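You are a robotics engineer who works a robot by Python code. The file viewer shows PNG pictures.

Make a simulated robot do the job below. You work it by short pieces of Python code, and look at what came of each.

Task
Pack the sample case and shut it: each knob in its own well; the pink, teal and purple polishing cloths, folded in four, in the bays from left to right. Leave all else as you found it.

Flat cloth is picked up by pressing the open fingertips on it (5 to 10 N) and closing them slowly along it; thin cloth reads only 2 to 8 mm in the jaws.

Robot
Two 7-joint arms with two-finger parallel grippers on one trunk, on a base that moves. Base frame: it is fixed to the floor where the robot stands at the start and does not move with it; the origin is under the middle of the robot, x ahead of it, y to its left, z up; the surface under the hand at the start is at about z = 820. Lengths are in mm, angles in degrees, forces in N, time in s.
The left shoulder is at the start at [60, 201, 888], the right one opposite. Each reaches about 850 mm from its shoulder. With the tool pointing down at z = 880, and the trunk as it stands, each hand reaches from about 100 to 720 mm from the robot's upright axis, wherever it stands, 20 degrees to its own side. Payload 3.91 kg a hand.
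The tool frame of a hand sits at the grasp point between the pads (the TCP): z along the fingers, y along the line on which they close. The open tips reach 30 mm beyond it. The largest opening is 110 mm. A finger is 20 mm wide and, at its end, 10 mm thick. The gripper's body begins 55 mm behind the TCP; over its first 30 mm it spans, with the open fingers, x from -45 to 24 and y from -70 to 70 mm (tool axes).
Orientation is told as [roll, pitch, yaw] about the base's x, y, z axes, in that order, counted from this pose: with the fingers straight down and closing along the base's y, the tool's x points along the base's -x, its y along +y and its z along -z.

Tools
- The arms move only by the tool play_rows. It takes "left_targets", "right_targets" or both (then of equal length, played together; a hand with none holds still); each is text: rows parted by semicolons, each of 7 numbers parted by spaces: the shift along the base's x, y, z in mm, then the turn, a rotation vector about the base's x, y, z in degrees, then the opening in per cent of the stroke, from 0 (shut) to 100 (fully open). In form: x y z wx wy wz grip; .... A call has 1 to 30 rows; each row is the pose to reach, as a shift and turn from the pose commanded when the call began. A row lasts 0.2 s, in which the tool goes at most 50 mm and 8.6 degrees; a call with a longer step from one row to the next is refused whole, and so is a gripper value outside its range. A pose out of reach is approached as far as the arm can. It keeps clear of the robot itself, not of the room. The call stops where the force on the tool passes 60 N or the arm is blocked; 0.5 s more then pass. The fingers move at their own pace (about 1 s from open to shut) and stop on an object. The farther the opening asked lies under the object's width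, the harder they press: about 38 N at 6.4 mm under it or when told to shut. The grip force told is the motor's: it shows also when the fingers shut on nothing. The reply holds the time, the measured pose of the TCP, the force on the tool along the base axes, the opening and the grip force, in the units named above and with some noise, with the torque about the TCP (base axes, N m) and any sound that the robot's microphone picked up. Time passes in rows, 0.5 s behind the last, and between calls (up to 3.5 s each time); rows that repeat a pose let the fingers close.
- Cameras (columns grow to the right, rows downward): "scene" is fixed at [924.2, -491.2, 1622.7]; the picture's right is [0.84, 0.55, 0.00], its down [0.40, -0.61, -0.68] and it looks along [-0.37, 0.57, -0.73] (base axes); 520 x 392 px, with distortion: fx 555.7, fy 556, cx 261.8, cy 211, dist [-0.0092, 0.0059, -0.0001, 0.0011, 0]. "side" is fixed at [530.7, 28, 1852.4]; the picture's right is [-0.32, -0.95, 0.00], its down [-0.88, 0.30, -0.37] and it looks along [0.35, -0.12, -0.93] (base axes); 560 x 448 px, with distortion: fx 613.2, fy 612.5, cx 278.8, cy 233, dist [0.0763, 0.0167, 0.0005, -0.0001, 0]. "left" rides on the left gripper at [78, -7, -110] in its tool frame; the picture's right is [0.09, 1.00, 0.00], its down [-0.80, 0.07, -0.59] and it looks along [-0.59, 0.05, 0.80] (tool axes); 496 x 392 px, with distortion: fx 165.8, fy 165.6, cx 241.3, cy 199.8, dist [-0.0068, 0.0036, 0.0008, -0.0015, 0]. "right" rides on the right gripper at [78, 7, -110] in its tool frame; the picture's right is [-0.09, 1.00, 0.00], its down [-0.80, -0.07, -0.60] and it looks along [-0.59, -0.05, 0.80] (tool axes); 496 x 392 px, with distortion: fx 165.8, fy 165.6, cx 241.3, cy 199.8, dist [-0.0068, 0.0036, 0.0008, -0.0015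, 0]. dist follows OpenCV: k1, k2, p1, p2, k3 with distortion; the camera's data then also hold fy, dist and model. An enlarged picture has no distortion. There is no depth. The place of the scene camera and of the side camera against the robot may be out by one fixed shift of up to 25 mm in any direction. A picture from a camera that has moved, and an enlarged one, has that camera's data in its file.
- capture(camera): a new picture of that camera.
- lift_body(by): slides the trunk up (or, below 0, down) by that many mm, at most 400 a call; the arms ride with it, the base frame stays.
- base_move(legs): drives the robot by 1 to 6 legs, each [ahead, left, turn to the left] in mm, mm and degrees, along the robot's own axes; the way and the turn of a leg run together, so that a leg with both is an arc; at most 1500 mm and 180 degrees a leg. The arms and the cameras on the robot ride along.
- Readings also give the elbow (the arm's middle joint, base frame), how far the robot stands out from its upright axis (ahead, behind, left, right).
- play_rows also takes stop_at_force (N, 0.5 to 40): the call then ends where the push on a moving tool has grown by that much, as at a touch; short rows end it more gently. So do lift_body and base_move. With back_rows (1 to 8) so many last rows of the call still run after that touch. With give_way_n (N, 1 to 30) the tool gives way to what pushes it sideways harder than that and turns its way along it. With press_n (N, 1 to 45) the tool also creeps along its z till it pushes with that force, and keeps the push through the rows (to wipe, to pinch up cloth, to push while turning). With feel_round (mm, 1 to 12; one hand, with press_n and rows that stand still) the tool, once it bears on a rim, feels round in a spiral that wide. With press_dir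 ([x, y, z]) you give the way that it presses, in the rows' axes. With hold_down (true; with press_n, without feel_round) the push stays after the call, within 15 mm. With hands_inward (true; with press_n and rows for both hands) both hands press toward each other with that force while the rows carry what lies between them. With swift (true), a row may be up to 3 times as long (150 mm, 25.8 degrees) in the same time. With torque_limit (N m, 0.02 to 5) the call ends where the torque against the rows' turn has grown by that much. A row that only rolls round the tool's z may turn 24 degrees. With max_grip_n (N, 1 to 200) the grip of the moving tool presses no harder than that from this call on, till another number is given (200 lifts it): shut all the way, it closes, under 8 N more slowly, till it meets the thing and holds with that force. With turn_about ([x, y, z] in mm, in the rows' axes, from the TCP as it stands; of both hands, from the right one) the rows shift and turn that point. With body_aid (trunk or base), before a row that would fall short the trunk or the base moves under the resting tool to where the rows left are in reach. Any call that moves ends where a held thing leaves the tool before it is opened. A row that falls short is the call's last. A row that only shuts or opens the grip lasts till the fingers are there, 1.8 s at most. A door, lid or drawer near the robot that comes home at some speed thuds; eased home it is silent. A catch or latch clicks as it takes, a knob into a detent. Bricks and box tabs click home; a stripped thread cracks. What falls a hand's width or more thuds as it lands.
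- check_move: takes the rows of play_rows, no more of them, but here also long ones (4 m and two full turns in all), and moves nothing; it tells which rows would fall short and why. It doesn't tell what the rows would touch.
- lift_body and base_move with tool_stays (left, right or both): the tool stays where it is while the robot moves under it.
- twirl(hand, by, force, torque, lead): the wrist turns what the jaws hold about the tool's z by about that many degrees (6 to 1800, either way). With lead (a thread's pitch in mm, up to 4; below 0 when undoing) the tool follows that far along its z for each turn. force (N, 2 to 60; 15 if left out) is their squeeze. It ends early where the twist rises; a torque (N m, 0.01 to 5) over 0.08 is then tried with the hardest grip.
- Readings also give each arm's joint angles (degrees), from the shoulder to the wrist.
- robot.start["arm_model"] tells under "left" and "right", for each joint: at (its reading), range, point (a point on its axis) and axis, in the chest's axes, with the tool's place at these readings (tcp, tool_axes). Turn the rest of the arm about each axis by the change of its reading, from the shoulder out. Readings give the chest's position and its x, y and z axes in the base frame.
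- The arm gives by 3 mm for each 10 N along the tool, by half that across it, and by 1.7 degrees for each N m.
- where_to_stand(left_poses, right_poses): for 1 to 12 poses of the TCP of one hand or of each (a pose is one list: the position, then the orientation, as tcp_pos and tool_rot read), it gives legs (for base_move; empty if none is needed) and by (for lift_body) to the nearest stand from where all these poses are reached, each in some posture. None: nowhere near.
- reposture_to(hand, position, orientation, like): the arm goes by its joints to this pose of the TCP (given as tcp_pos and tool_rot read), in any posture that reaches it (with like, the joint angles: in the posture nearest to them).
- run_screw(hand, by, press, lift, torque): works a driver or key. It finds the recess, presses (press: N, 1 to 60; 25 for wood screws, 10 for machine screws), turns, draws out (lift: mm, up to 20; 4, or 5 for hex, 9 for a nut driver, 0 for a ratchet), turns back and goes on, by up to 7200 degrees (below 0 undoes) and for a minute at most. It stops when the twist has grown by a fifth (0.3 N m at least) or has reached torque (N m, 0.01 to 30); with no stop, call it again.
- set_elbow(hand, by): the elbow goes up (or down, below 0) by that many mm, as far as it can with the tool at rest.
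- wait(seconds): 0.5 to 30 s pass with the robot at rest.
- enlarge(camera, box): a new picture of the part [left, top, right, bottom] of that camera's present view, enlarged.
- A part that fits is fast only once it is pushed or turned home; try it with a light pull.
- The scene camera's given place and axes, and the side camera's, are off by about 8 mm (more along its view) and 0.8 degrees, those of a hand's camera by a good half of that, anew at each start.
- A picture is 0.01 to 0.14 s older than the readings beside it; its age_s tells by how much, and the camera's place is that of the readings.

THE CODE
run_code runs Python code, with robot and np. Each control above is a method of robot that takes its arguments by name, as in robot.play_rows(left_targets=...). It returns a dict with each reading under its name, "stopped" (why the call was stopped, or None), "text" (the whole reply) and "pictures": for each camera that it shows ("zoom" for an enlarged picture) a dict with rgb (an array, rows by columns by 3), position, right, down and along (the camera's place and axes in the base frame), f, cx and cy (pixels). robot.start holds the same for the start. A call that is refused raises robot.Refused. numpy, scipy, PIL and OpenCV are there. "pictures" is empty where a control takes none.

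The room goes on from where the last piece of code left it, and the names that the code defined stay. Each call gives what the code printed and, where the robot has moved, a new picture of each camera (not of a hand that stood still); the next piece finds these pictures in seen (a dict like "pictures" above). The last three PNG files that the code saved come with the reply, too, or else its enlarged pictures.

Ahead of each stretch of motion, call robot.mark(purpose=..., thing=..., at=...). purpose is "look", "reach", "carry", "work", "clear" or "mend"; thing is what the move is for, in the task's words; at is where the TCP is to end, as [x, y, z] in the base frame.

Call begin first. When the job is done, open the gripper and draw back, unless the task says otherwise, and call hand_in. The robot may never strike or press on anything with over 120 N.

Request:
begin()

```text
The code runs in /workdir/runs/start0.
t: 0.0
left_tcp_pos: [487.9, 140.8, 1112.1]
left_tool_rot: [0.0, 0.1, -0.1]
left_wrist_force: [-0.9, -0.5, -0.4]
left_ft_torque: [0.04, -0.01, 0.01]
left_gripper_width: 110.1
left_grip_force: 0.1
left_joint angles: [-27.7, 31.4, -4.8, 40.6, -17.6, 115.1, 16.9]
left_elbow: [215.8, 223.3, 1187.4]
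right_tcp_pos: [444.3, -260.6, 1120.6]
right_tool_rot: [0.0, 0.0, 0.0]
right_wrist_force: [1.2, -0.2, 0.2]
right_ft_torque: [0.02, -0.03, -0.01]
right_gripper_width: 110.1
right_grip_force: 0.2
right_joint angles: [-9.6, 17.4, 7.1, 52.2, -23.6, 114.6, 7.3]
right_elbow: [157.4, -297.3, 1195.2]
trunk travel left (down, up): [-332.0, 258.0]
robot x, y, heading: [-1.4, 2.5, -0.1]
stands out: [537.0, 287.0, 295.0, 366.0]
chest position: [2.0, -0.5, 887.4]
chest axes: [[1.0, 0.0, -0.0019], [0.0, 1.0, 0.0003], [0.0019, -0.0003, 1.0]]
at 0 s; pictures: scene, right, left, side
```

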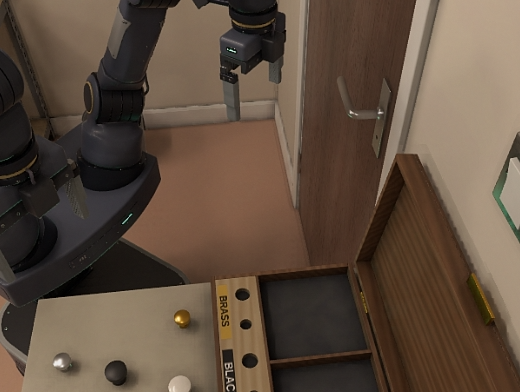

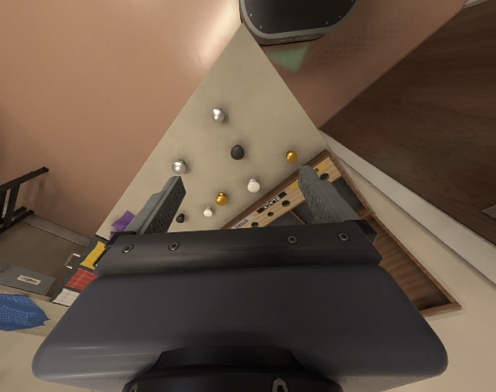

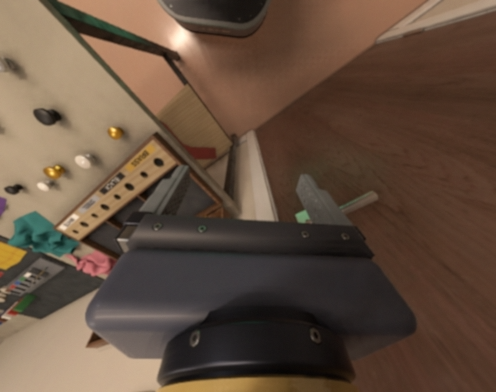

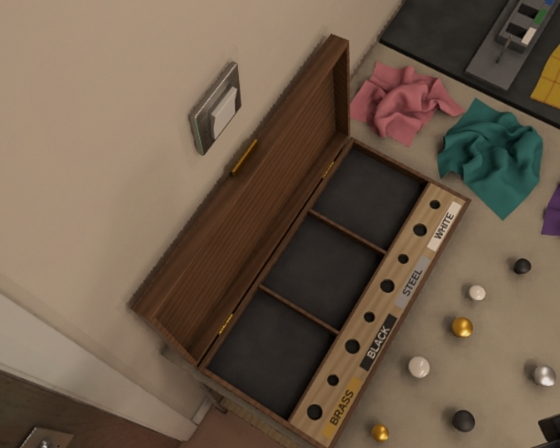

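```python
import numpy as np, cv2
from PIL import Image
print(robot.start.keys())
P=robot.start['pictures']
for k,v in P.items():
    print(k,{a:(b if a!='rgb' else b.shape) for a,b in v.items()})
print(robot.start['arm_model'])
def save(rgb,name,s=1):
    im=Image.fromarray(np.asarray(rgb).astype(np.uint8))
    if s!=1: im=im.resize((int(im.width*s),int(im.height*s)),Image.LANCZOS)
    im.save(name)
save(P['side']['rgb'],'a.png',2.2)
save(P['right']['rgb'],'b.png',2.5)
save(P['left']['rgb'],'c.png',2.5)
```

```text
dict_keys(['stopped', 'text', 't', 'left_tcp_pos', 'left_tool_rot', 'left_wrist_force', 'left_ft_torque', 'left_gripper_width', 'left_grip_force', 'left_joint angles', 'left_elbow', 'right_tcp_pos', 'right_tool_rot', 'right_wrist_force', 'right_ft_torque', 'right_gripper_width', 'right_grip_force', 'right_joint angles', 'right_elbow', 'trunk travel left (down, up)', 'robot x, y, heading', 'stands out', 'chest position', 'chest axes', 'pictures', 'arm_model'])
scene {'position': array([ 924.2, -491.2, 1622.7]), 'right': array([0.8357, 0.5492, 0.    ]), 'down': array([ 0.4027, -0.6128, -0.6799]), 'along': array([-0.3735,  0.5682, -0.7333]), 'f': 555.7, 'cx': 261.8, 'cy': 211.0, 'fy': 556.0, 'dist': array([-0.0092,  0.0059, -0.0001,  0.0011,  0.    ]), 'model': 'radial', 'age_s': 0.107, 'rgb': (392, 520, 3)}
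right {'position': array([ 364.9, -252. , 1230.6]), 'right': array([8.86e-02, 9.96e-01, 4.00e-04]), 'down': array([ 0.8018, -0.0716,  0.5934]), 'along': array([ 0.591 , -0.0523, -0.805 ]), 'f': 165.8, 'cx': 241.3, 'cy': 199.8, 'fy': 165.6, 'dist': array([-0.0068,  0.0036,  0.0008, -0.0015,  0.    ]), 'model': 'radial', 'age_s': 0.086, 'rgb': (392, 496, 3)}
left {'position': array([ 411. ,  134.9, 1223.4]), 'right': array([-8.790e-02,  9.961e-01,  8.000e-04]), 'down': array([0.8008, 0.0703, 0.5948]), 'along': array([ 0.5925,  0.053 , -0.8039]), 'f': 165.8, 'cx': 241.3, 'cy': 199.8, 'fy': 165.6, 'dist': array([-0.0068,  0.0036,  0.0008, -0.0015,  0.    ]), 'model': 'radial', 'age_s': 0.079, 'rgb': (392, 496, 3)}
side {'position': array([ 530.7,   28. , 1852.4]), 'right': array([-0.3191, -0.9477,  0.    ]), 'down': array([-0.8788,  0.2959, -0.3743]), 'along': array([ 0.3547, -0.1194, -0.9273]), 'f': 613.2, 'cx': 278.8, 'cy': 233.0, 'fy': 612.5, 'dist': array([ 0.0763,  0.0167,  0.0005, -0.0001,  0.    ]), 'model': 'radial', 'age_s': 0.073, 'rgb': (448, 560, 3)}
{'left': {'at': [-27.74, 31.44, -4.8, 40.62, -17.57, 115.12, 16.94], 'range': [[-129.0, 129.0], [-84.0, 118.0], [-147.0, 147.0], [2.0, 152.0], [-164.0, 164.0], [-115.0, 115.0], [-172.0, 172.0]], 'point': [[58.6, 146.5, -150.9], [58.3, 201.7, 0.3], [105.0, 208.3, 90.1], [213.8, 223.6, 299.6], [300.1, 197.3, 342.3], [483.6, 141.4, 432.9], [483.8, 141.3, 362.9]], 'axis': [[-0.0018, 0.3432, 0.9393], [0.466, 0.8313, -0.3029], [-0.4599, -0.0648, -0.8856], [0.4011, 0.8746, -0.2724], [-0.8649, 0.2636, -0.4273], [0.2913, 0.9566, 0.0006], [-0.0031, 0.0003, 1.0]], 'slides': [False, False, False, False, False, False, False], 'tcp': [484.3, 141.3, 227.9], 'tool_axes': [[-1.0, 0.0, -0.0031], [0.0, 1.0, -0.0003], [0.0031, -0.0003,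 -1.0]]}, 'right': {'at': [-9.59, 17.37, 7.13, 52.16, -23.57, 114.56, 7.33], 'range': [[-129.0, 129.0], [-84.0, 118.0], [-147.0, 147.0], [2.0, 152.0], [-164.0, 164.0], [-115.0, 115.0], [-172.0, 172.0]], 'point': [[58.6, -146.0, -150.8], [58.3, -201.1, 0.4], [88.0, -229.5, 93.1], [157.2, -295.8, 309.4], [247.2, -284.3, 351.2], [438.3, -259.6, 439.9], [438.5, -259.6, 369.9]], 'axis': [[0.0018, 0.3426, -0.9395], [-0.1672, 0.9264, 0.3375], [0.2926, -0.2803, 0.9142], [-0.2827, 0.888, 0.3627], [0.901, 0.116, 0.4181], [-0.1275, 0.9918, -0.0005], [0.0028, -0.0002, -1.0]], 'slides': [False, False, False, False, False, False, False], 'tcp': [438.9, -259.7, 234.9], 'tool_axes': [[-1.0, 0.0, -0.0028], [0.0, 1.0, -0.0002], [0.0028, -0.0002, -1.0]]}}
at 0 s; pictures: a.png, b.png, c.png
```

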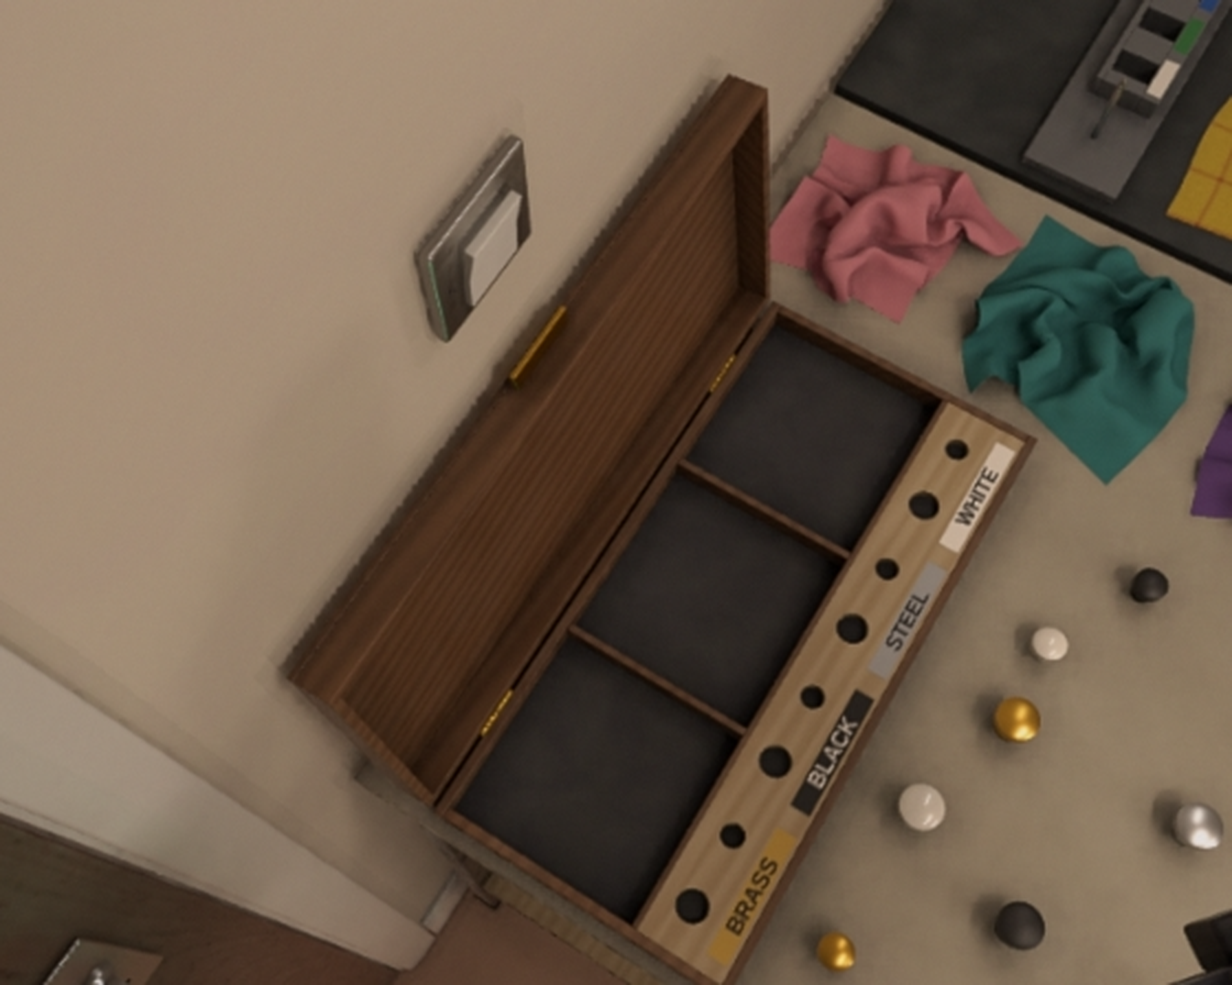

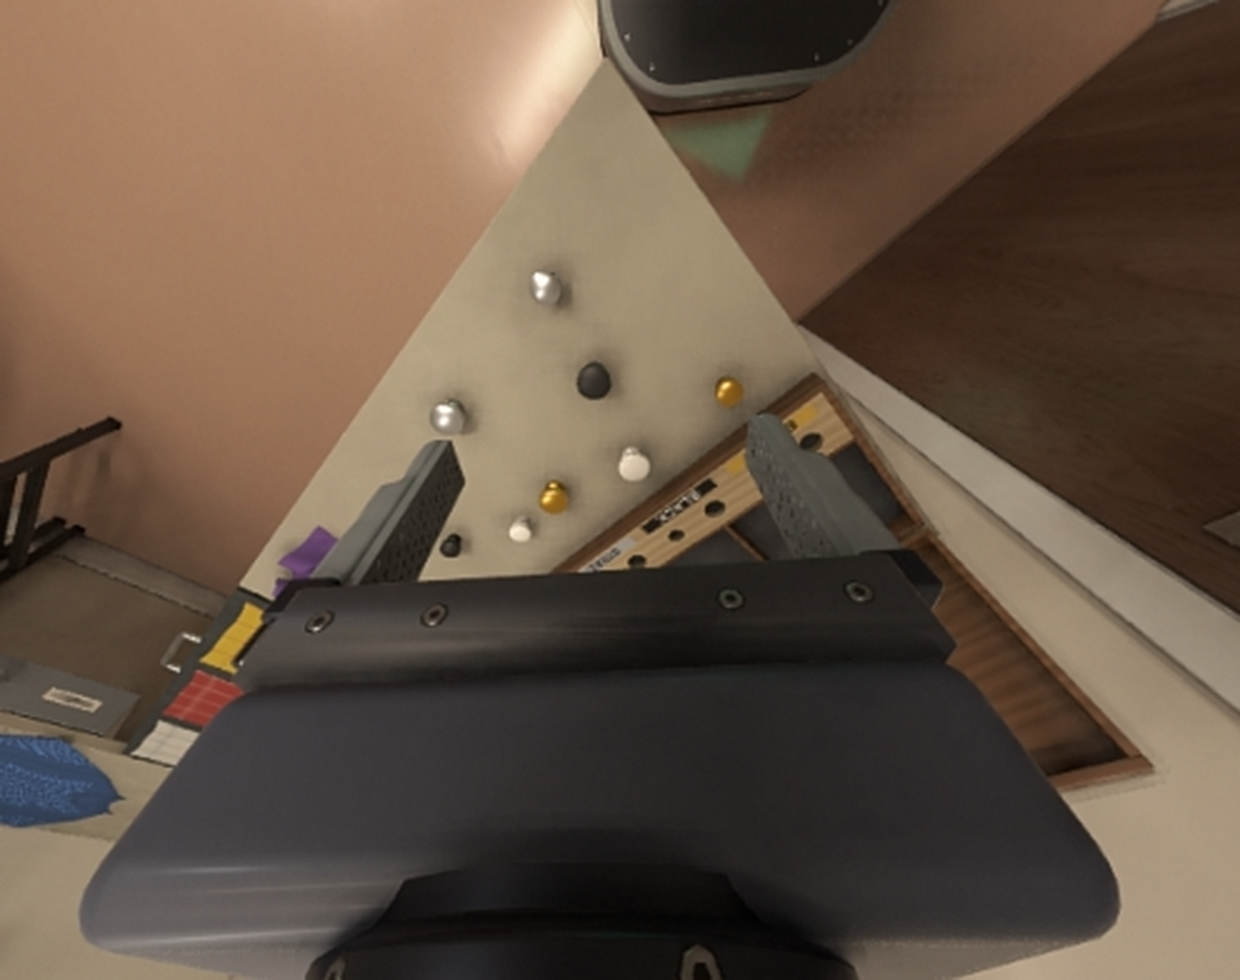

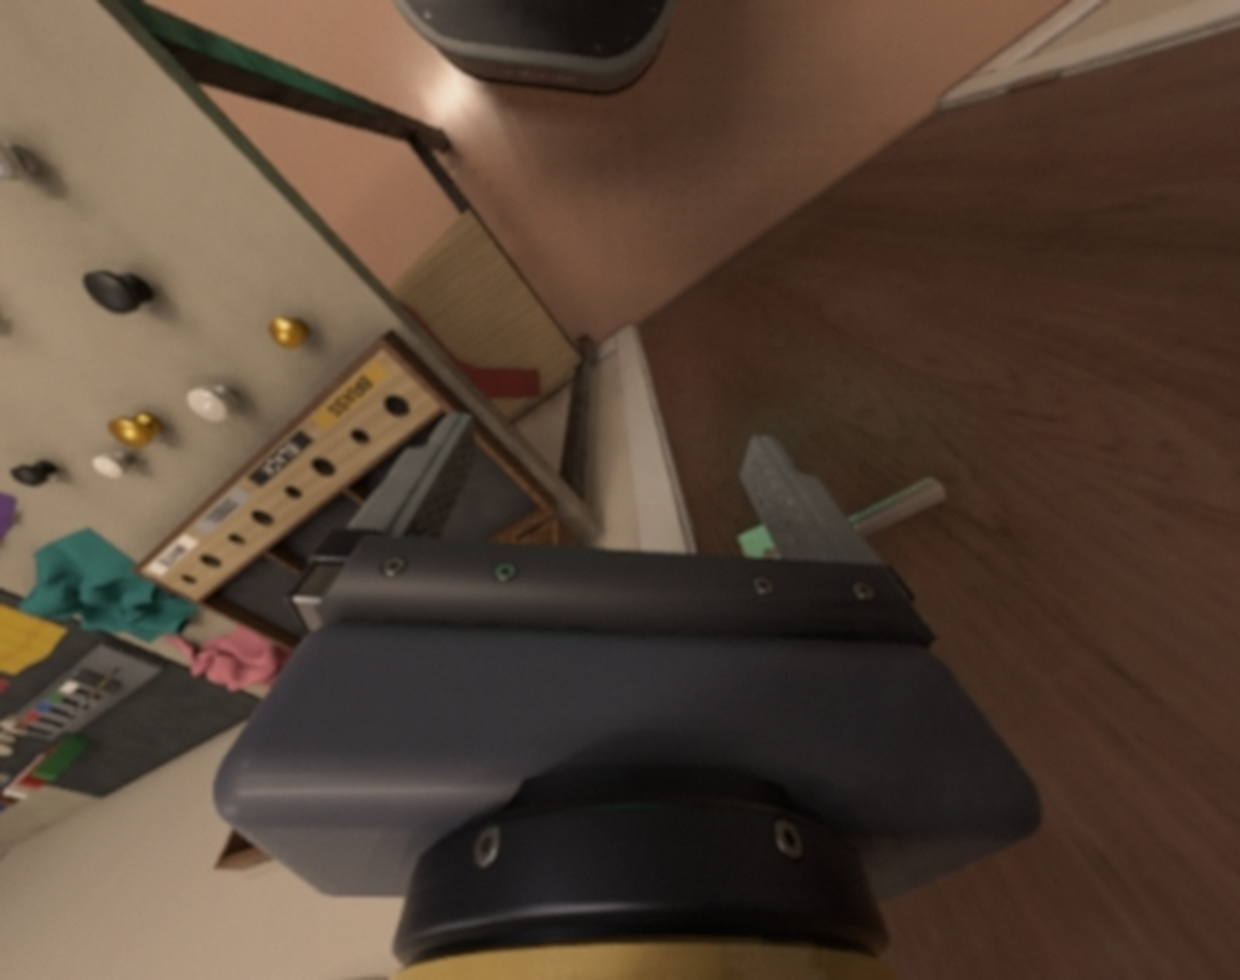

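```python
def ray(c,u,v):
    x=(u-c['cx'])/c['f']; y=(v-c['cy'])/c.get('fy',c['f'])
    d=c.get('dist',None)
    if d is not None and np.any(np.asarray(d)!=0):
        p=cv2.undistortPoints(np.array([[[x,y]]],float),np.eye(3),np.asarray(d,float))[0,0]; x,y=p
    r=np.asarray(c['right'])*x+np.asarray(c['down'])*y+np.asarray(c['along'])
    return np.asarray(c['position'],float), r/np.linalg.norm(r)
def onz(c,u,v,z):
    o,r=ray(c,u,v); return o+r*(z-o[2])/r[2]
def proj(c,p):
    p=np.atleast_2d(np.asarray(p,float))-c['position']
    X=np.stack([p@c['right'],p@c['down'],p@c['along']],1)
    x=X[:,0]/X[:,2]; y=X[:,1]/X[:,2]
    d=c.get('dist',None)
    if d is not None:
        k1,k2,p1,p2,k3=d; r2=x*x+y*y; k=1+k1*r2+k2*r2*r2+k3*r2**3
        x,y=x*k+2*p1*x*y+p2*(r2+2*x*x), y*k+p1*(r2+2*y*y)+2*p2*x*y
    return np.stack([x*c['f']+c['cx'],y*c.get('fy',c['f'])+c['cy']],1)
def tri(obs):
    A=np.zeros((3,3));b=np.zeros(3);R=[]
    for c,u,v in obs:
        o,r=ray(c,u,v);M=np.eye(3)-np.outer(r,r);A+=M;b+=M@o;R.append((o,M))
    p=np.linalg.solve(A,b)
    return p,[round(float(np.linalg.norm(M@(p-o))),1) for o,M in R]
z1=robot.enlarge(camera='side',box=[280,150,560,448])['pictures']['zoom']
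z2=robot.enlarge(camera='scene',box=[20,240,280,392])['pictures']['zoom']
z3=robot.enlarge(camera='side',box=[330,20,560,250])['pictures']['zoom']
for z in (z1,z2,z3): print({a:(b if a!='rgb' else b.shape) for a,b in z.items()})
```

```text
{'position': array([ 530.7,   28. , 1852.4]), 'right': array([-0.3191, -0.9477,  0.    ]), 'down': array([-0.8788,  0.2959, -0.3743]), 'along': array([ 0.3547, -0.1194, -0.9273]), 'f': 922.5, 'cx': 121.0, 'cy': 124.7, 'age_s': 0.073, 'rgb': (445, 560, 3)}
{'position': array([ 924.2, -491.2, 1622.7]), 'right': array([0.8357, 0.5492, 0.    ]), 'down': array([ 0.4027, -0.6128, -0.6799]), 'along': array([-0.3735,  0.5682, -0.7333]), 'f': 1107.4, 'cx': 483.6, 'cy': -14.1, 'age_s': 0.107, 'rgb': (392, 520, 3)}
{'position': array([ 530.7,   28. , 1852.4]), 'right': array([-0.3191, -0.9477,  0.    ]), 'down': array([-0.8788,  0.2959, -0.3743]), 'along': array([ 0.3547, -0.1194, -0.9273]), 'f': 1196.4, 'cx': -9.5, 'cy': 412.2, 'age_s': 0.073, 'rgb': (445, 560, 3)}
at 0 s; pictures: 002_zoom.png, 003_zoom.png, 004_zoom.png
```

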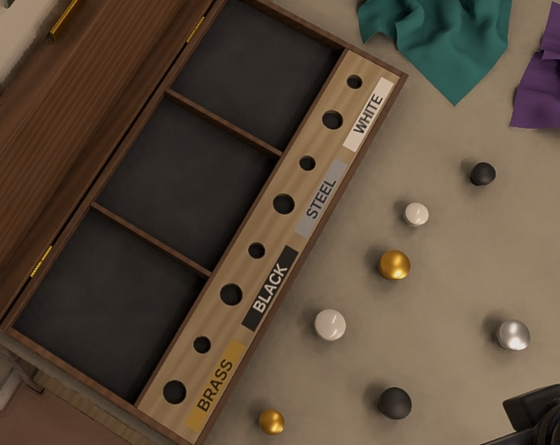

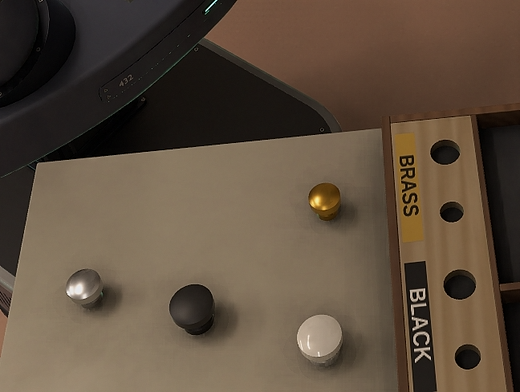

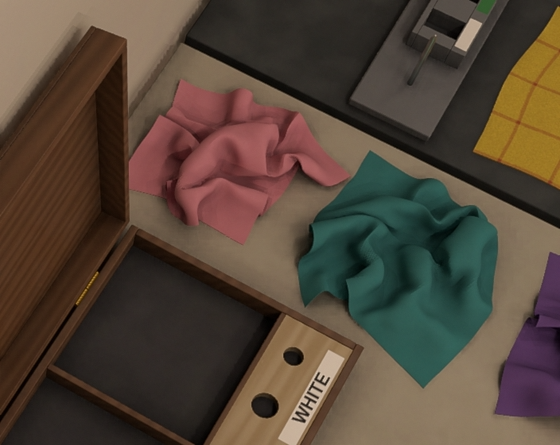

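```python
S=P['side'];C=P['scene'];R=P['right'];L=P['left']
def o(c,u,v,s): return (c,(u+0.5)/s-0.5,(v+0.5)/s-0.5)
pts={
'brass_s':[(z1,272,421),(z2,324,197),o(R,729,392,2.5),o(L,285,333,2.5)],
'black_l':[(z1,395,403),(z2,192,302),o(R,594,382,2.5),o(L,110,291,2.5)],
'white_l':[(z1,330,324),(z2,319,336),o(R,634,466,2.5),o(L,207,403,2.5)],
'steel_s':[(z2,84,286),o(R,546,288,2.5)],
'steel_l':[(z1,514,335),o(R,448,418,2.5)],
'brass_l':[(z1,395,265),o(R,554,499,2.5),o(L,129,431,2.5)],
'white_s':[(z1,417,214),o(R,520,532,2.5),o(L,107,465,2.5)],
'black_s':[(z1,483,173),o(R,451,547,2.5),o(L,27,475,2.5)],
'h1':[(z1,175,392),(z2,445,152),o(R,811,441,2.5),o(L,398,405,2.5)],
'h2':[(z1,202,344),(z2,452,212),o(L,360,436,2.5)],
'h3':[(z1,231,294),(z2,460,285),o(R,715,508,2.5),o(L,323,466,2.5)],
'h4':[(z1,257,250),(z2,468,357),o(R,676,535,2.5),o(L,293,491,2.5)],
'h5':[(z1,283,203),o(R,637,560,2.5),o(L,262,517,2.5)],
'h6':[(z1,307,163),o(L,236,539,2.5)],
'h7':[(z1,332,119),o(L,211,560,2.5)],
'h8':[(z1,355,82),o(L,189,579,2.5)],
'tcorner':[(z2,37,162),o(R,606,57,2.5)],
}
for k,v in pts.items():
    p,e=tri(v); print(k,p.round(1),e)
for k,(c,u,v) in {'case_fr':(z3,363,347),'case_br':(z3,135,227)}.items(): print(k,onz(c,u,v,850).round())
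for u,v in [(606,57),(440,300),(240,585),(798,322),(650,110)]:
    print('tab R',onz(*o(R,u,v,2.5),820).round())
for u,v in [(37,162),(0,380),(380,128)]:
    print('tab scene',onz(z2,u,v,820).round())
for u,v in [(187,42),(560,225),(128,120),(181,80),(350,178),(242,244),(371,151),(424,387),(498,230),(304,306),(495,415),(551,253)]:
    print('side',(u,v),onz(z3,u,v,820).round())
```

```text
brass_s [ 541.1 -145.3  826.8] [9.6, 3.1, 7.7, 3.1]
black_l [ 517.2 -277.8  829.8] [8.4, 2.2, 5.0, 3.0]
white_l [ 616.9 -244.6  830.3] [7.7, 2.9, 5.4, 3.5]
steel_s [ 426.8 -310.8  815.4] [1.0, 1.0]
steel_l [ 549.8 -444.1  802.2] [0.5, 0.5]
brass_l [ 657.3 -341.6  827.3] [4.9, 4.3, 3.9]
white_s [ 705.  -392.7  826. ] [3.8, 2.6, 3.7]
black_s [ 726.2 -490.   823.9] [3.9, 3.2, 3.7]
h1 [601.7 -55.4 832.7] [10.1, 3.4, 8.9, 2.9]
h2 [ 642.3 -104.3  831.8] [6.7, 3.6, 3.8]
h3 [ 682.5 -151.6  832.9] [7.6, 3.3, 6.9, 3.5]
h4 [ 720.6 -197.2  833.1] [6.8, 3.0, 5.8, 3.5]
h5 [ 764.3 -247.2  831.1] [5.2, 5.0, 4.0]
h6 [ 804.6 -297.2  829. ] [2.2, 2.2]
h7 [ 847.3 -347.7  827.8] [2.0, 2.0]
h8 [ 883.2 -391.6  831. ] [0.6, 0.6]
tcorner [ 280.9 -242.7  785.1] [0.4, 0.4]
case_fr [ 866. -448.  850.]
case_br [1052. -294.  850.]
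tab R [ 288. -243.  820.]
tab R [ 428. -407.  820.]
tab R [ 771. -816.  820.]
tab R [475. -79. 820.]
tab R [ 317. -214.  820.]
tab scene [ 307. -253.  820.]
tab scene [ 434. -400.  820.]
tab scene [533. -63. 820.]
side (187, 42) [1261. -438.  820.]
side (560, 225) [ 935. -705.  820.]
side (128, 120) [1189. -343.  820.]
side (181, 80) [1218. -414.  820.]
side (350, 178) [1052. -531.  820.]
side (242, 244) [1016. -397.  820.]
side (371, 151) [1074. -565.  820.]
side (424, 387) [ 820. -499.  820.]
side (498, 230) [ 950. -644.  820.]
side (304, 306) [ 934. -427.  820.]
side (495, 415) [ 773. -549.  820.]
side (551, 253) [ 910. -681.  820.]
at 0 s; pictures: none, as the robot has not moved
```

```python
zr=robot.enlarge(camera='right',box=[160,90,350,240])['pictures']['zoom']
zl=robot.enlarge(camera='left',box=[0,90,190,250])['pictures']['zoom']
save(zr['rgb'],'a.png',2);save(zl['rgb'],'b.png',2);save(C['rgb'],'c.png',2.4)
for k,v in pts.items():
    vv=[x for x in v if x[0] is R or x[0] is L]
    if len(vv)==2:
        p,e=tri(vv); print(k,p.round(1),e)
```

```text
brass_s [ 534.8 -141.3  833.6] [1.3, 1.3]
black_l [ 512.4 -274.8  834.1] [1.2, 1.2]
white_l [ 610.2 -240.1  836.7] [0.3, 0.3]
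brass_l [ 650.2 -336.8  833.9] [0.9, 0.9]
white_s [ 698.4 -388.3  831.7] [0.2, 0.2]
black_s [ 719.7 -485.2  829.4] [1.7, 1.7]
h1 [593.9 -51.3 840.3] [0.8, 0.8]
h3 [ 674.2 -147.   840.2] [0.4, 0.4]
h4 [ 713.  -192.5  839.1] [1.0, 1.0]
h5 [ 754.9 -242.9  837.9] [0.2, 0.2]
at 0 s; pictures: a.png, b.png, c.png
```

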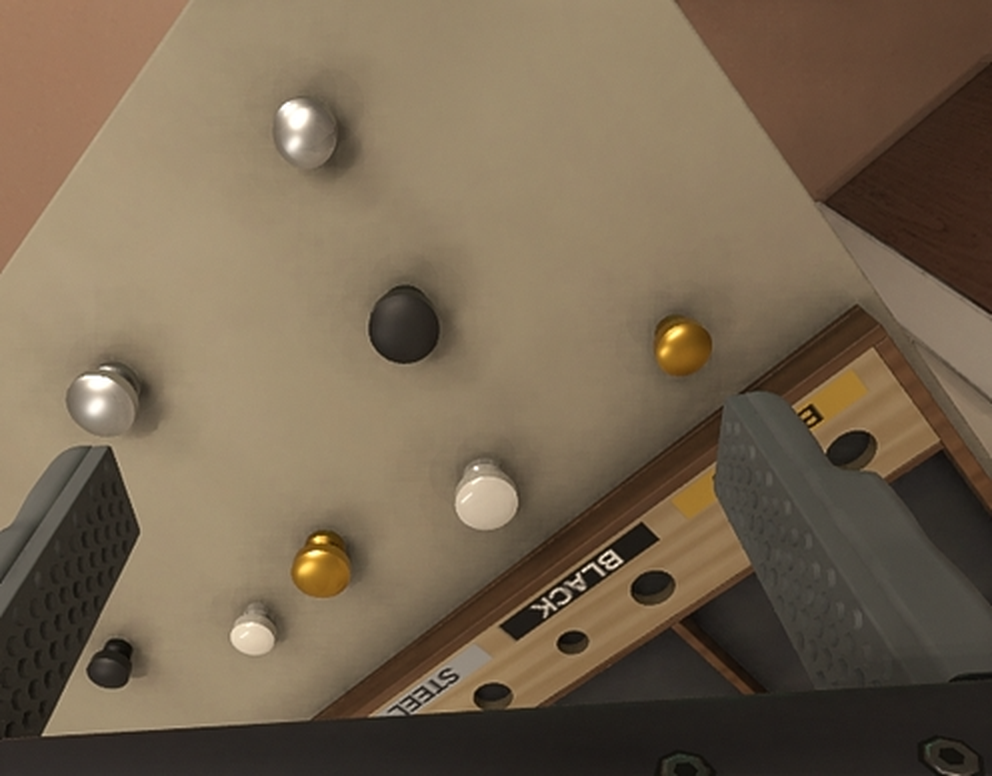

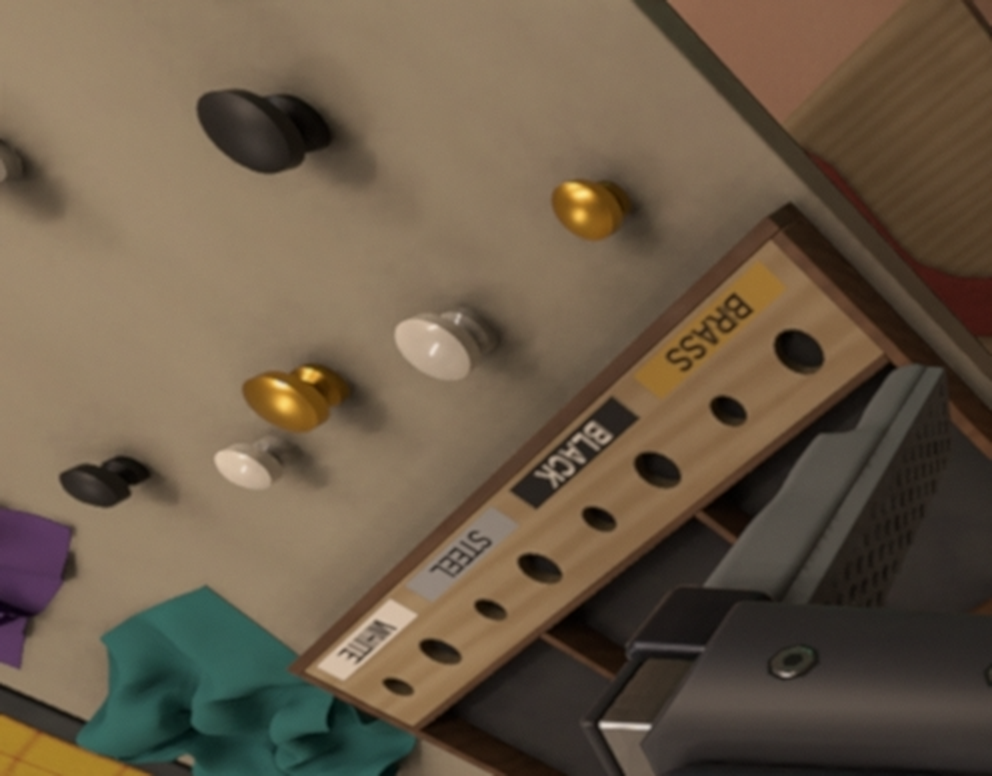

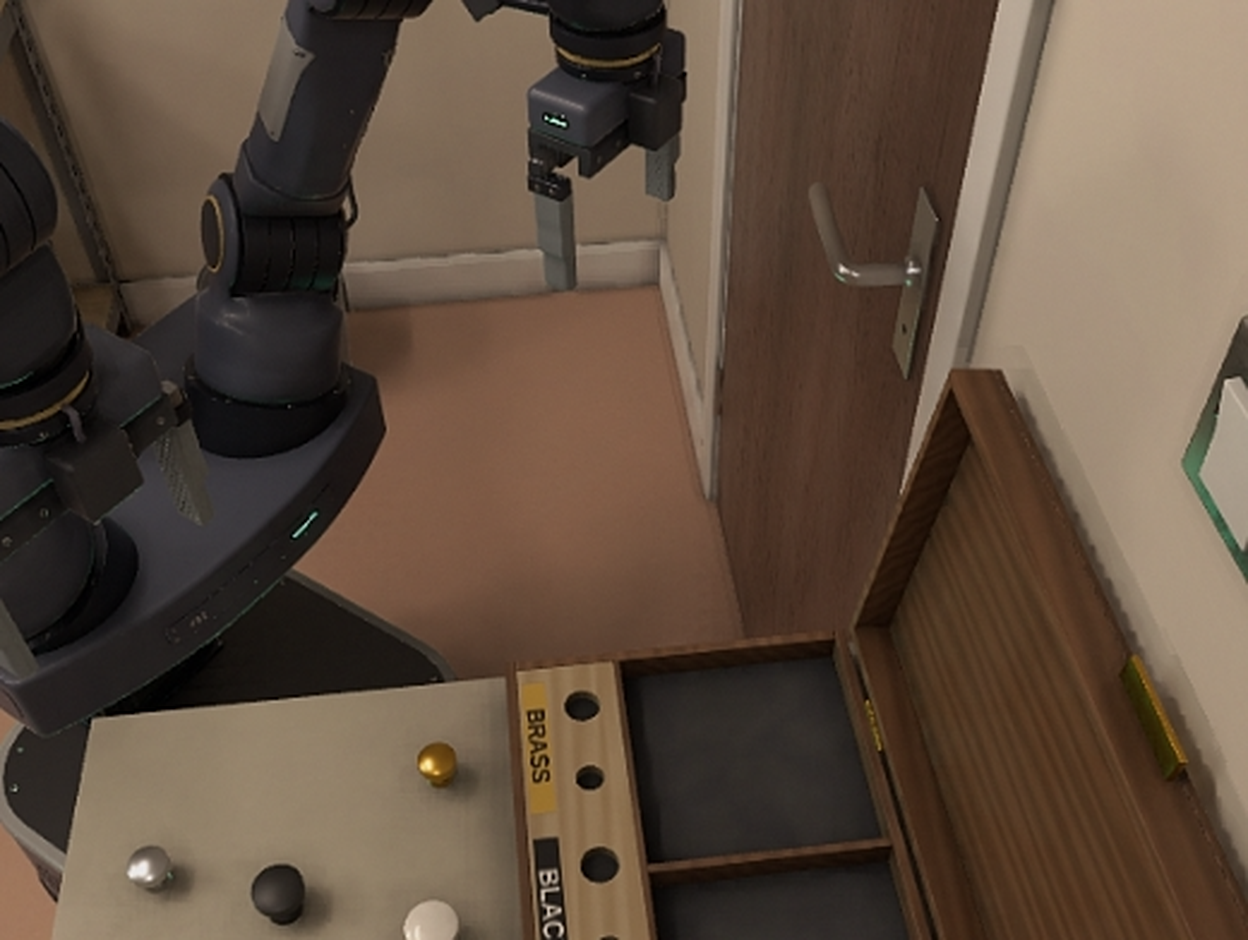

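```python
def zoom(cam,box): return robot.enlarge(camera=cam,box=[int(round(b)) for b in box])['pictures']['zoom']
def zoom_at(cam,ref,p,half):
    u,v=proj(ref,p)[0]; H,W=ref['rgb'].shape[:2]; hv=half*H/W
    u=min(max(u,half),W-half); v=min(max(v,hv),H-hv)
    return zoom(cam,[u-half,v-hv,u+half,v+hv])
def fit_hole(c,p,rad=14,dbg=None):
    # radial edge search, from outside (light wood) inward
    g=cv2.GaussianBlur(c['rgb'].astype(np.float32).mean(2),(0,0),0.8)
    from scipy.ndimage import map_coordinates as mc
    p=np.array(p,float)
    for it in range(4):
        E=[]
        for a in np.linspace(0,2*np.pi,48,endpoint=False):
            rs=np.linspace(rad*1.45,0.2*rad,80)
            Q=p+np.outer(rs,[np.cos(a),np.sin(a),0]); uv=proj(c,Q)
            val=mc(g,[uv[:,1],uv[:,0]],order=1,mode='nearest')
            hi=np.median(val[:8]); 
            d=-np.gradient(val); i=np.argmax(d*(val>0.35*hi))
            if d[i]<=0: continue
            w=np.clip(d[max(i-4,0):i+5],0,None); r=(w*rs[max(i-4,0):i+5]).sum()/w.sum()
            E.append(p[:2]+r*np.array([np.cos(a),np.sin(a)]))
        E=np.array(E); w=np.ones(len(E))
        for j in range(8):
            A=np.c_[2*E,np.ones(len(E))]; s=np.linalg.lstsq(A*w[:,None],(E**2).sum(1)*w,rcond=None)[0]
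            r=np.sqrt(s[2]+s[0]**2+s[1]**2); e=np.linalg.norm(E-s[:2],axis=1)-r; w=1/(1+(e/0.5)**2)
        p[:2]=s[:2]; rad=r
    if dbg is not None:
        for q in proj(c,np.c_[E,np.full(len(E),p[2])]): cv2.circle(dbg,(int(round(q[0])),int(round(q[1]))),1,(0,255,0),-1)
    return proj(c,p)[0],p,r,float(np.median(np.abs(e)))
OBS=[]  # (name, camname, picture, u, v, sigma_px)
tiles=[]
for i in range(8):
    k='h%d'%(i+1)
    for ob in pts[k]:
        c=ob[0]; nm='side' if c is z1 else 'scene' if c is z2 else 'right' if c is R else 'left'
        p=onz(*ob,838)
        z=zoom_at(nm,P[nm],p,42)
        dbg=z['rgb'].copy()
        uv,pp,r,e=fit_hole(z,p,13 if i%2==0 else 10,dbg)
        print(k,nm,pp.round(1),round(r,2),round(e,2))
        OBS.append((k,nm,z,uv[0],uv[1],z['f']/P[nm]['f']*0.25))
        t=cv2.getRectSubPix(dbg,(140,140),tuple(map(float,uv))); tiles.append(t)
while len(tiles)%8: tiles.append(tiles[0]*0)
save(np.vstack([np.hstack(tiles[i:i+8]) for i in range(0,len(tiles),8)]),'a.png')
```

```text
h1 side [610.3 -58.8 838. ] 12.55 0.04
h1 scene [602.6 -61.6 838. ] 12.69 0.05
h1 right [596.5 -48.9 838. ] 11.61 0.44
h1 left [597.9 -53.8 838. ] 12.53 0.06
h2 side [ 647.5 -103.9  838. ] 9.58 0.03
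h2 scene [ 640.2 -106.5  838. ] 9.69 0.02
h2 left [635.8 -98.6 838. ] 9.54 0.04
h3 side [ 688.4 -153.5  838. ] 12.57 0.04
h3 scene [ 681.7 -156.   838. ] 12.69 0.04
h3 right [ 678.8 -145.8  838. ] 12.94 0.05
h3 left [ 677.6 -148.1  838. ] 12.53 0.06
h4 side [ 725.5 -198.5  838. ] 9.59 0.03
h4 scene [ 719.7 -201.3  838. ] 9.21 1.91
h4 right [ 717.  -191.5  838. ] 9.84 0.05
h4 left [ 715.7 -193.1  838. ] 9.49 0.06
h5 side [ 766.5 -248.2  838. ] 12.58 0.04
h5 right [ 759.2 -242.   838. ] 12.89 0.07
h5 left [ 757.5 -242.6  838. ] 12.53 0.06
h6 side [ 803.7 -293.3  838. ] 9.61 0.02
h6 left [ 796. -288.  838.] 9.48 0.07
h7 side [ 844.6 -342.9  838. ] 12.58 0.04
h7 left [ 837.7 -337.6  838. ] 12.54 0.08
h8 side [ 881.8 -388.   838. ] 9.6 0.03
h8 left [ 876.3 -383.   838. ] 9.49 0.07
at 0 s; pictures: a.png
```

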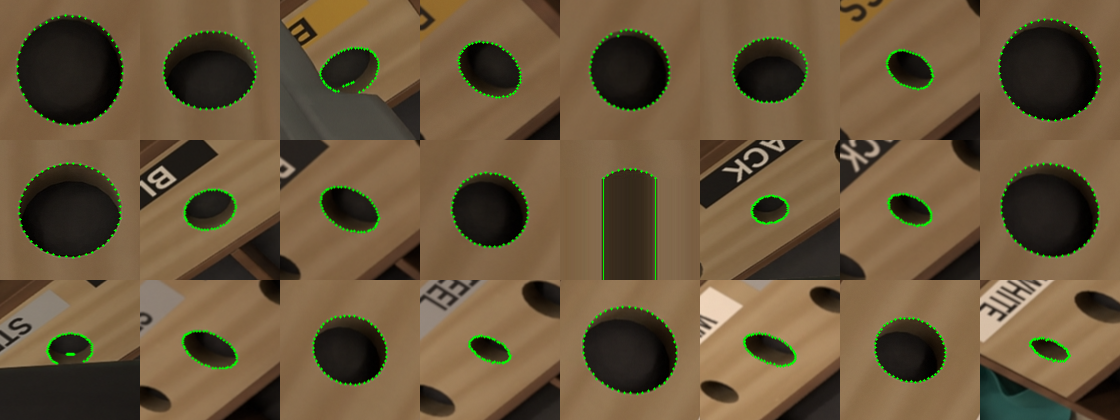

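```python
OBS=[x for x in OBS if (x[0],x[1]) not in (('h1','right'),('h4','scene'))]
K0={'brass_s':[535,-141,830],'black_l':[512,-275,830],'white_l':[610,-240,830],'steel_s':[422,-306,830],'steel_l':[543,-425,830],'brass_l':[650,-337,830],'white_s':[698,-388,828],'black_s':[720,-485,828]}
KZ={}
rows=[]
for nm,half in (('side',46),('scene',43),('right',41),('left',41)):
    row=[]
    for k,p in K0.items():
        u,v=proj(P[nm],p)[0];H,W=P[nm]['rgb'].shape[:2]
        if not(0<u<W and 0<v<H): row.append(np.zeros((190,190,3),np.uint8)); continue
        z=zoom_at(nm,P[nm],p,half); KZ[k,nm]=z
        uv=proj(z,np.array(p)-[0,0,8])[0]
        t=cv2.getRectSubPix(z['rgb'],(220,220),tuple(map(float,uv))); row.append(cv2.resize(t,(190,190)))
    rows.append(np.hstack(row))
save(np.vstack(rows),'a.png')
zf=zoom('scene',[200,40,310,130]); save(zf['rgb'],'b.png',2)
zg=zoom('scene',[0,150,130,310]); save(zg['rgb'],'c.png',2)
```

```text
at 0 s; pictures: a.png, b.png, c.png
```

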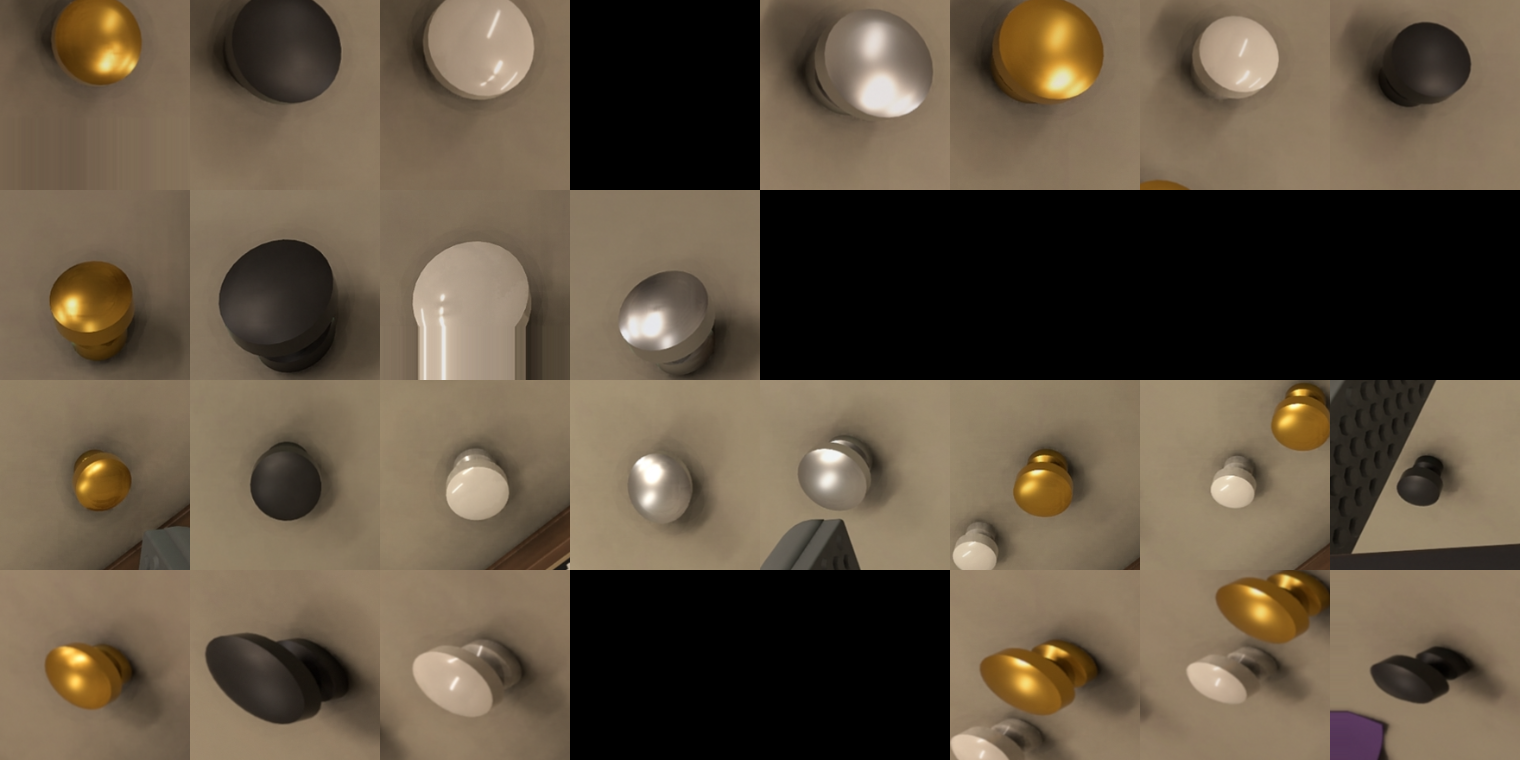

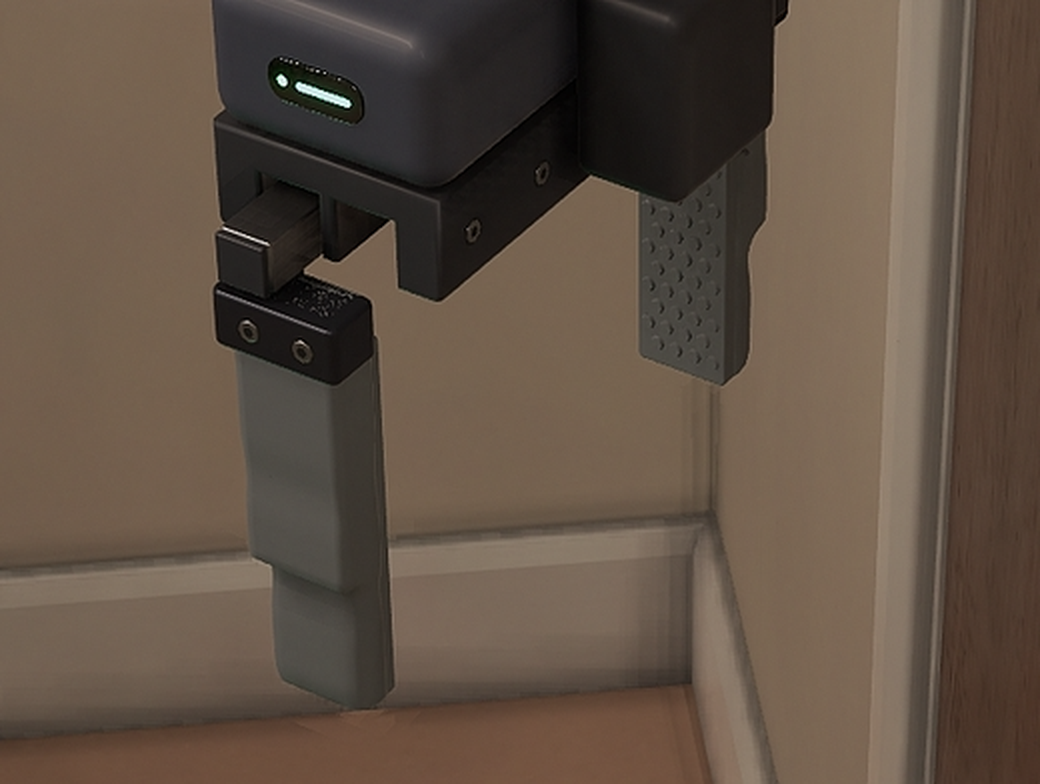

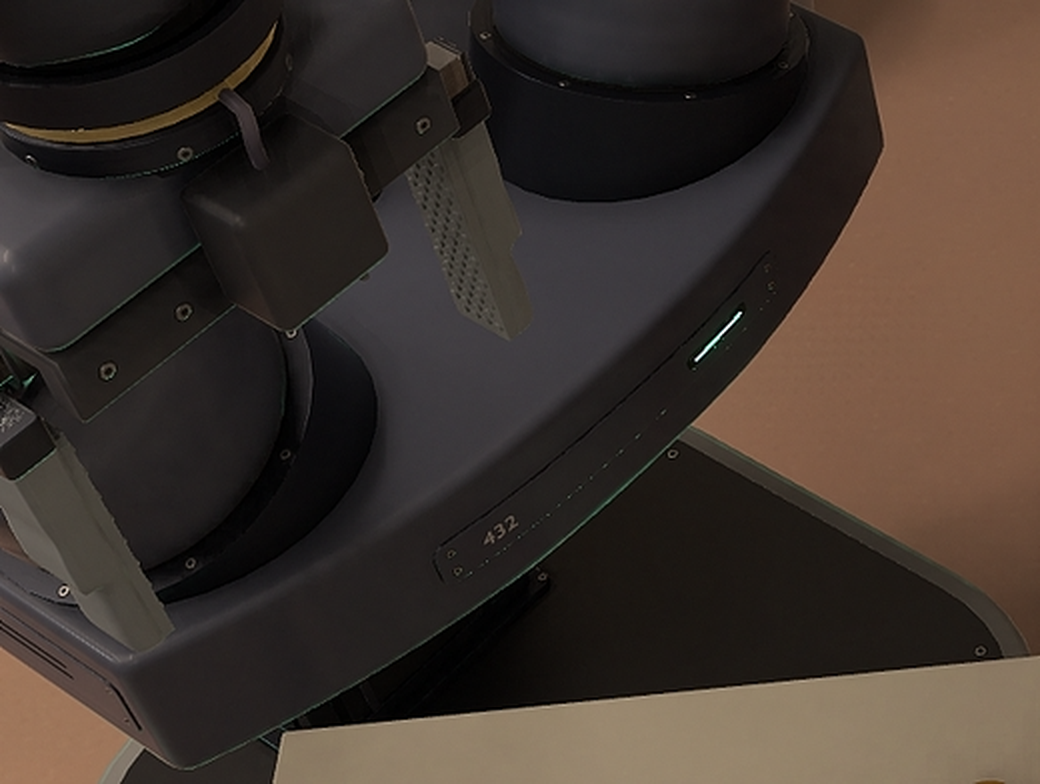

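```python
from scipy.spatial.transform import Rotation as Rot
R0=np.array([[-1,0,0],[0,1,0],[0,0,-1.]])
def toolR(rpy): return Rot.from_euler('xyz',rpy,degrees=True).as_matrix()@R0
def toolpt(st,h,q): return np.array(st[h+'_tcp_pos'])+toolR(st[h+'_tool_rot'])@np.array(q,float)
ST0=robot.start
FZ={}
for h in ('left','right'):
    z=zoom(h,[155,125,345,275]); FZ[h]=z
    im=cv2.resize(z['rgb'],None,fx=3,fy=3,interpolation=cv2.INTER_CUBIC)
    im=np.clip((im/255.)**0.7*255,0,255).astype(np.uint8)
    for sx in (-10,10):
        for sy in (-55,55):
            uv=proj(z,toolpt(ST0,h,[sx,sy,30]))[0]; uv=(uv+.5)*3-.5
            cv2.circle(im,(int(uv[0]),int(uv[1])),3,(255,0,0),-1); print(h,sx,sy,uv.round())
    save(im[:700],h+'.png')
```

```text
left -10 -55 [229. 440.]
left -10 55 [1077.  505.]
left 10 -55 [209. 293.]
left 10 55 [1122.  369.]
right -10 -55 [255. 531.]
right -10 55 [1099.  467.]
right 10 -55 [209. 396.]
right 10 55 [1117.  322.]
at 0 s; pictures: left.png, right.png
```

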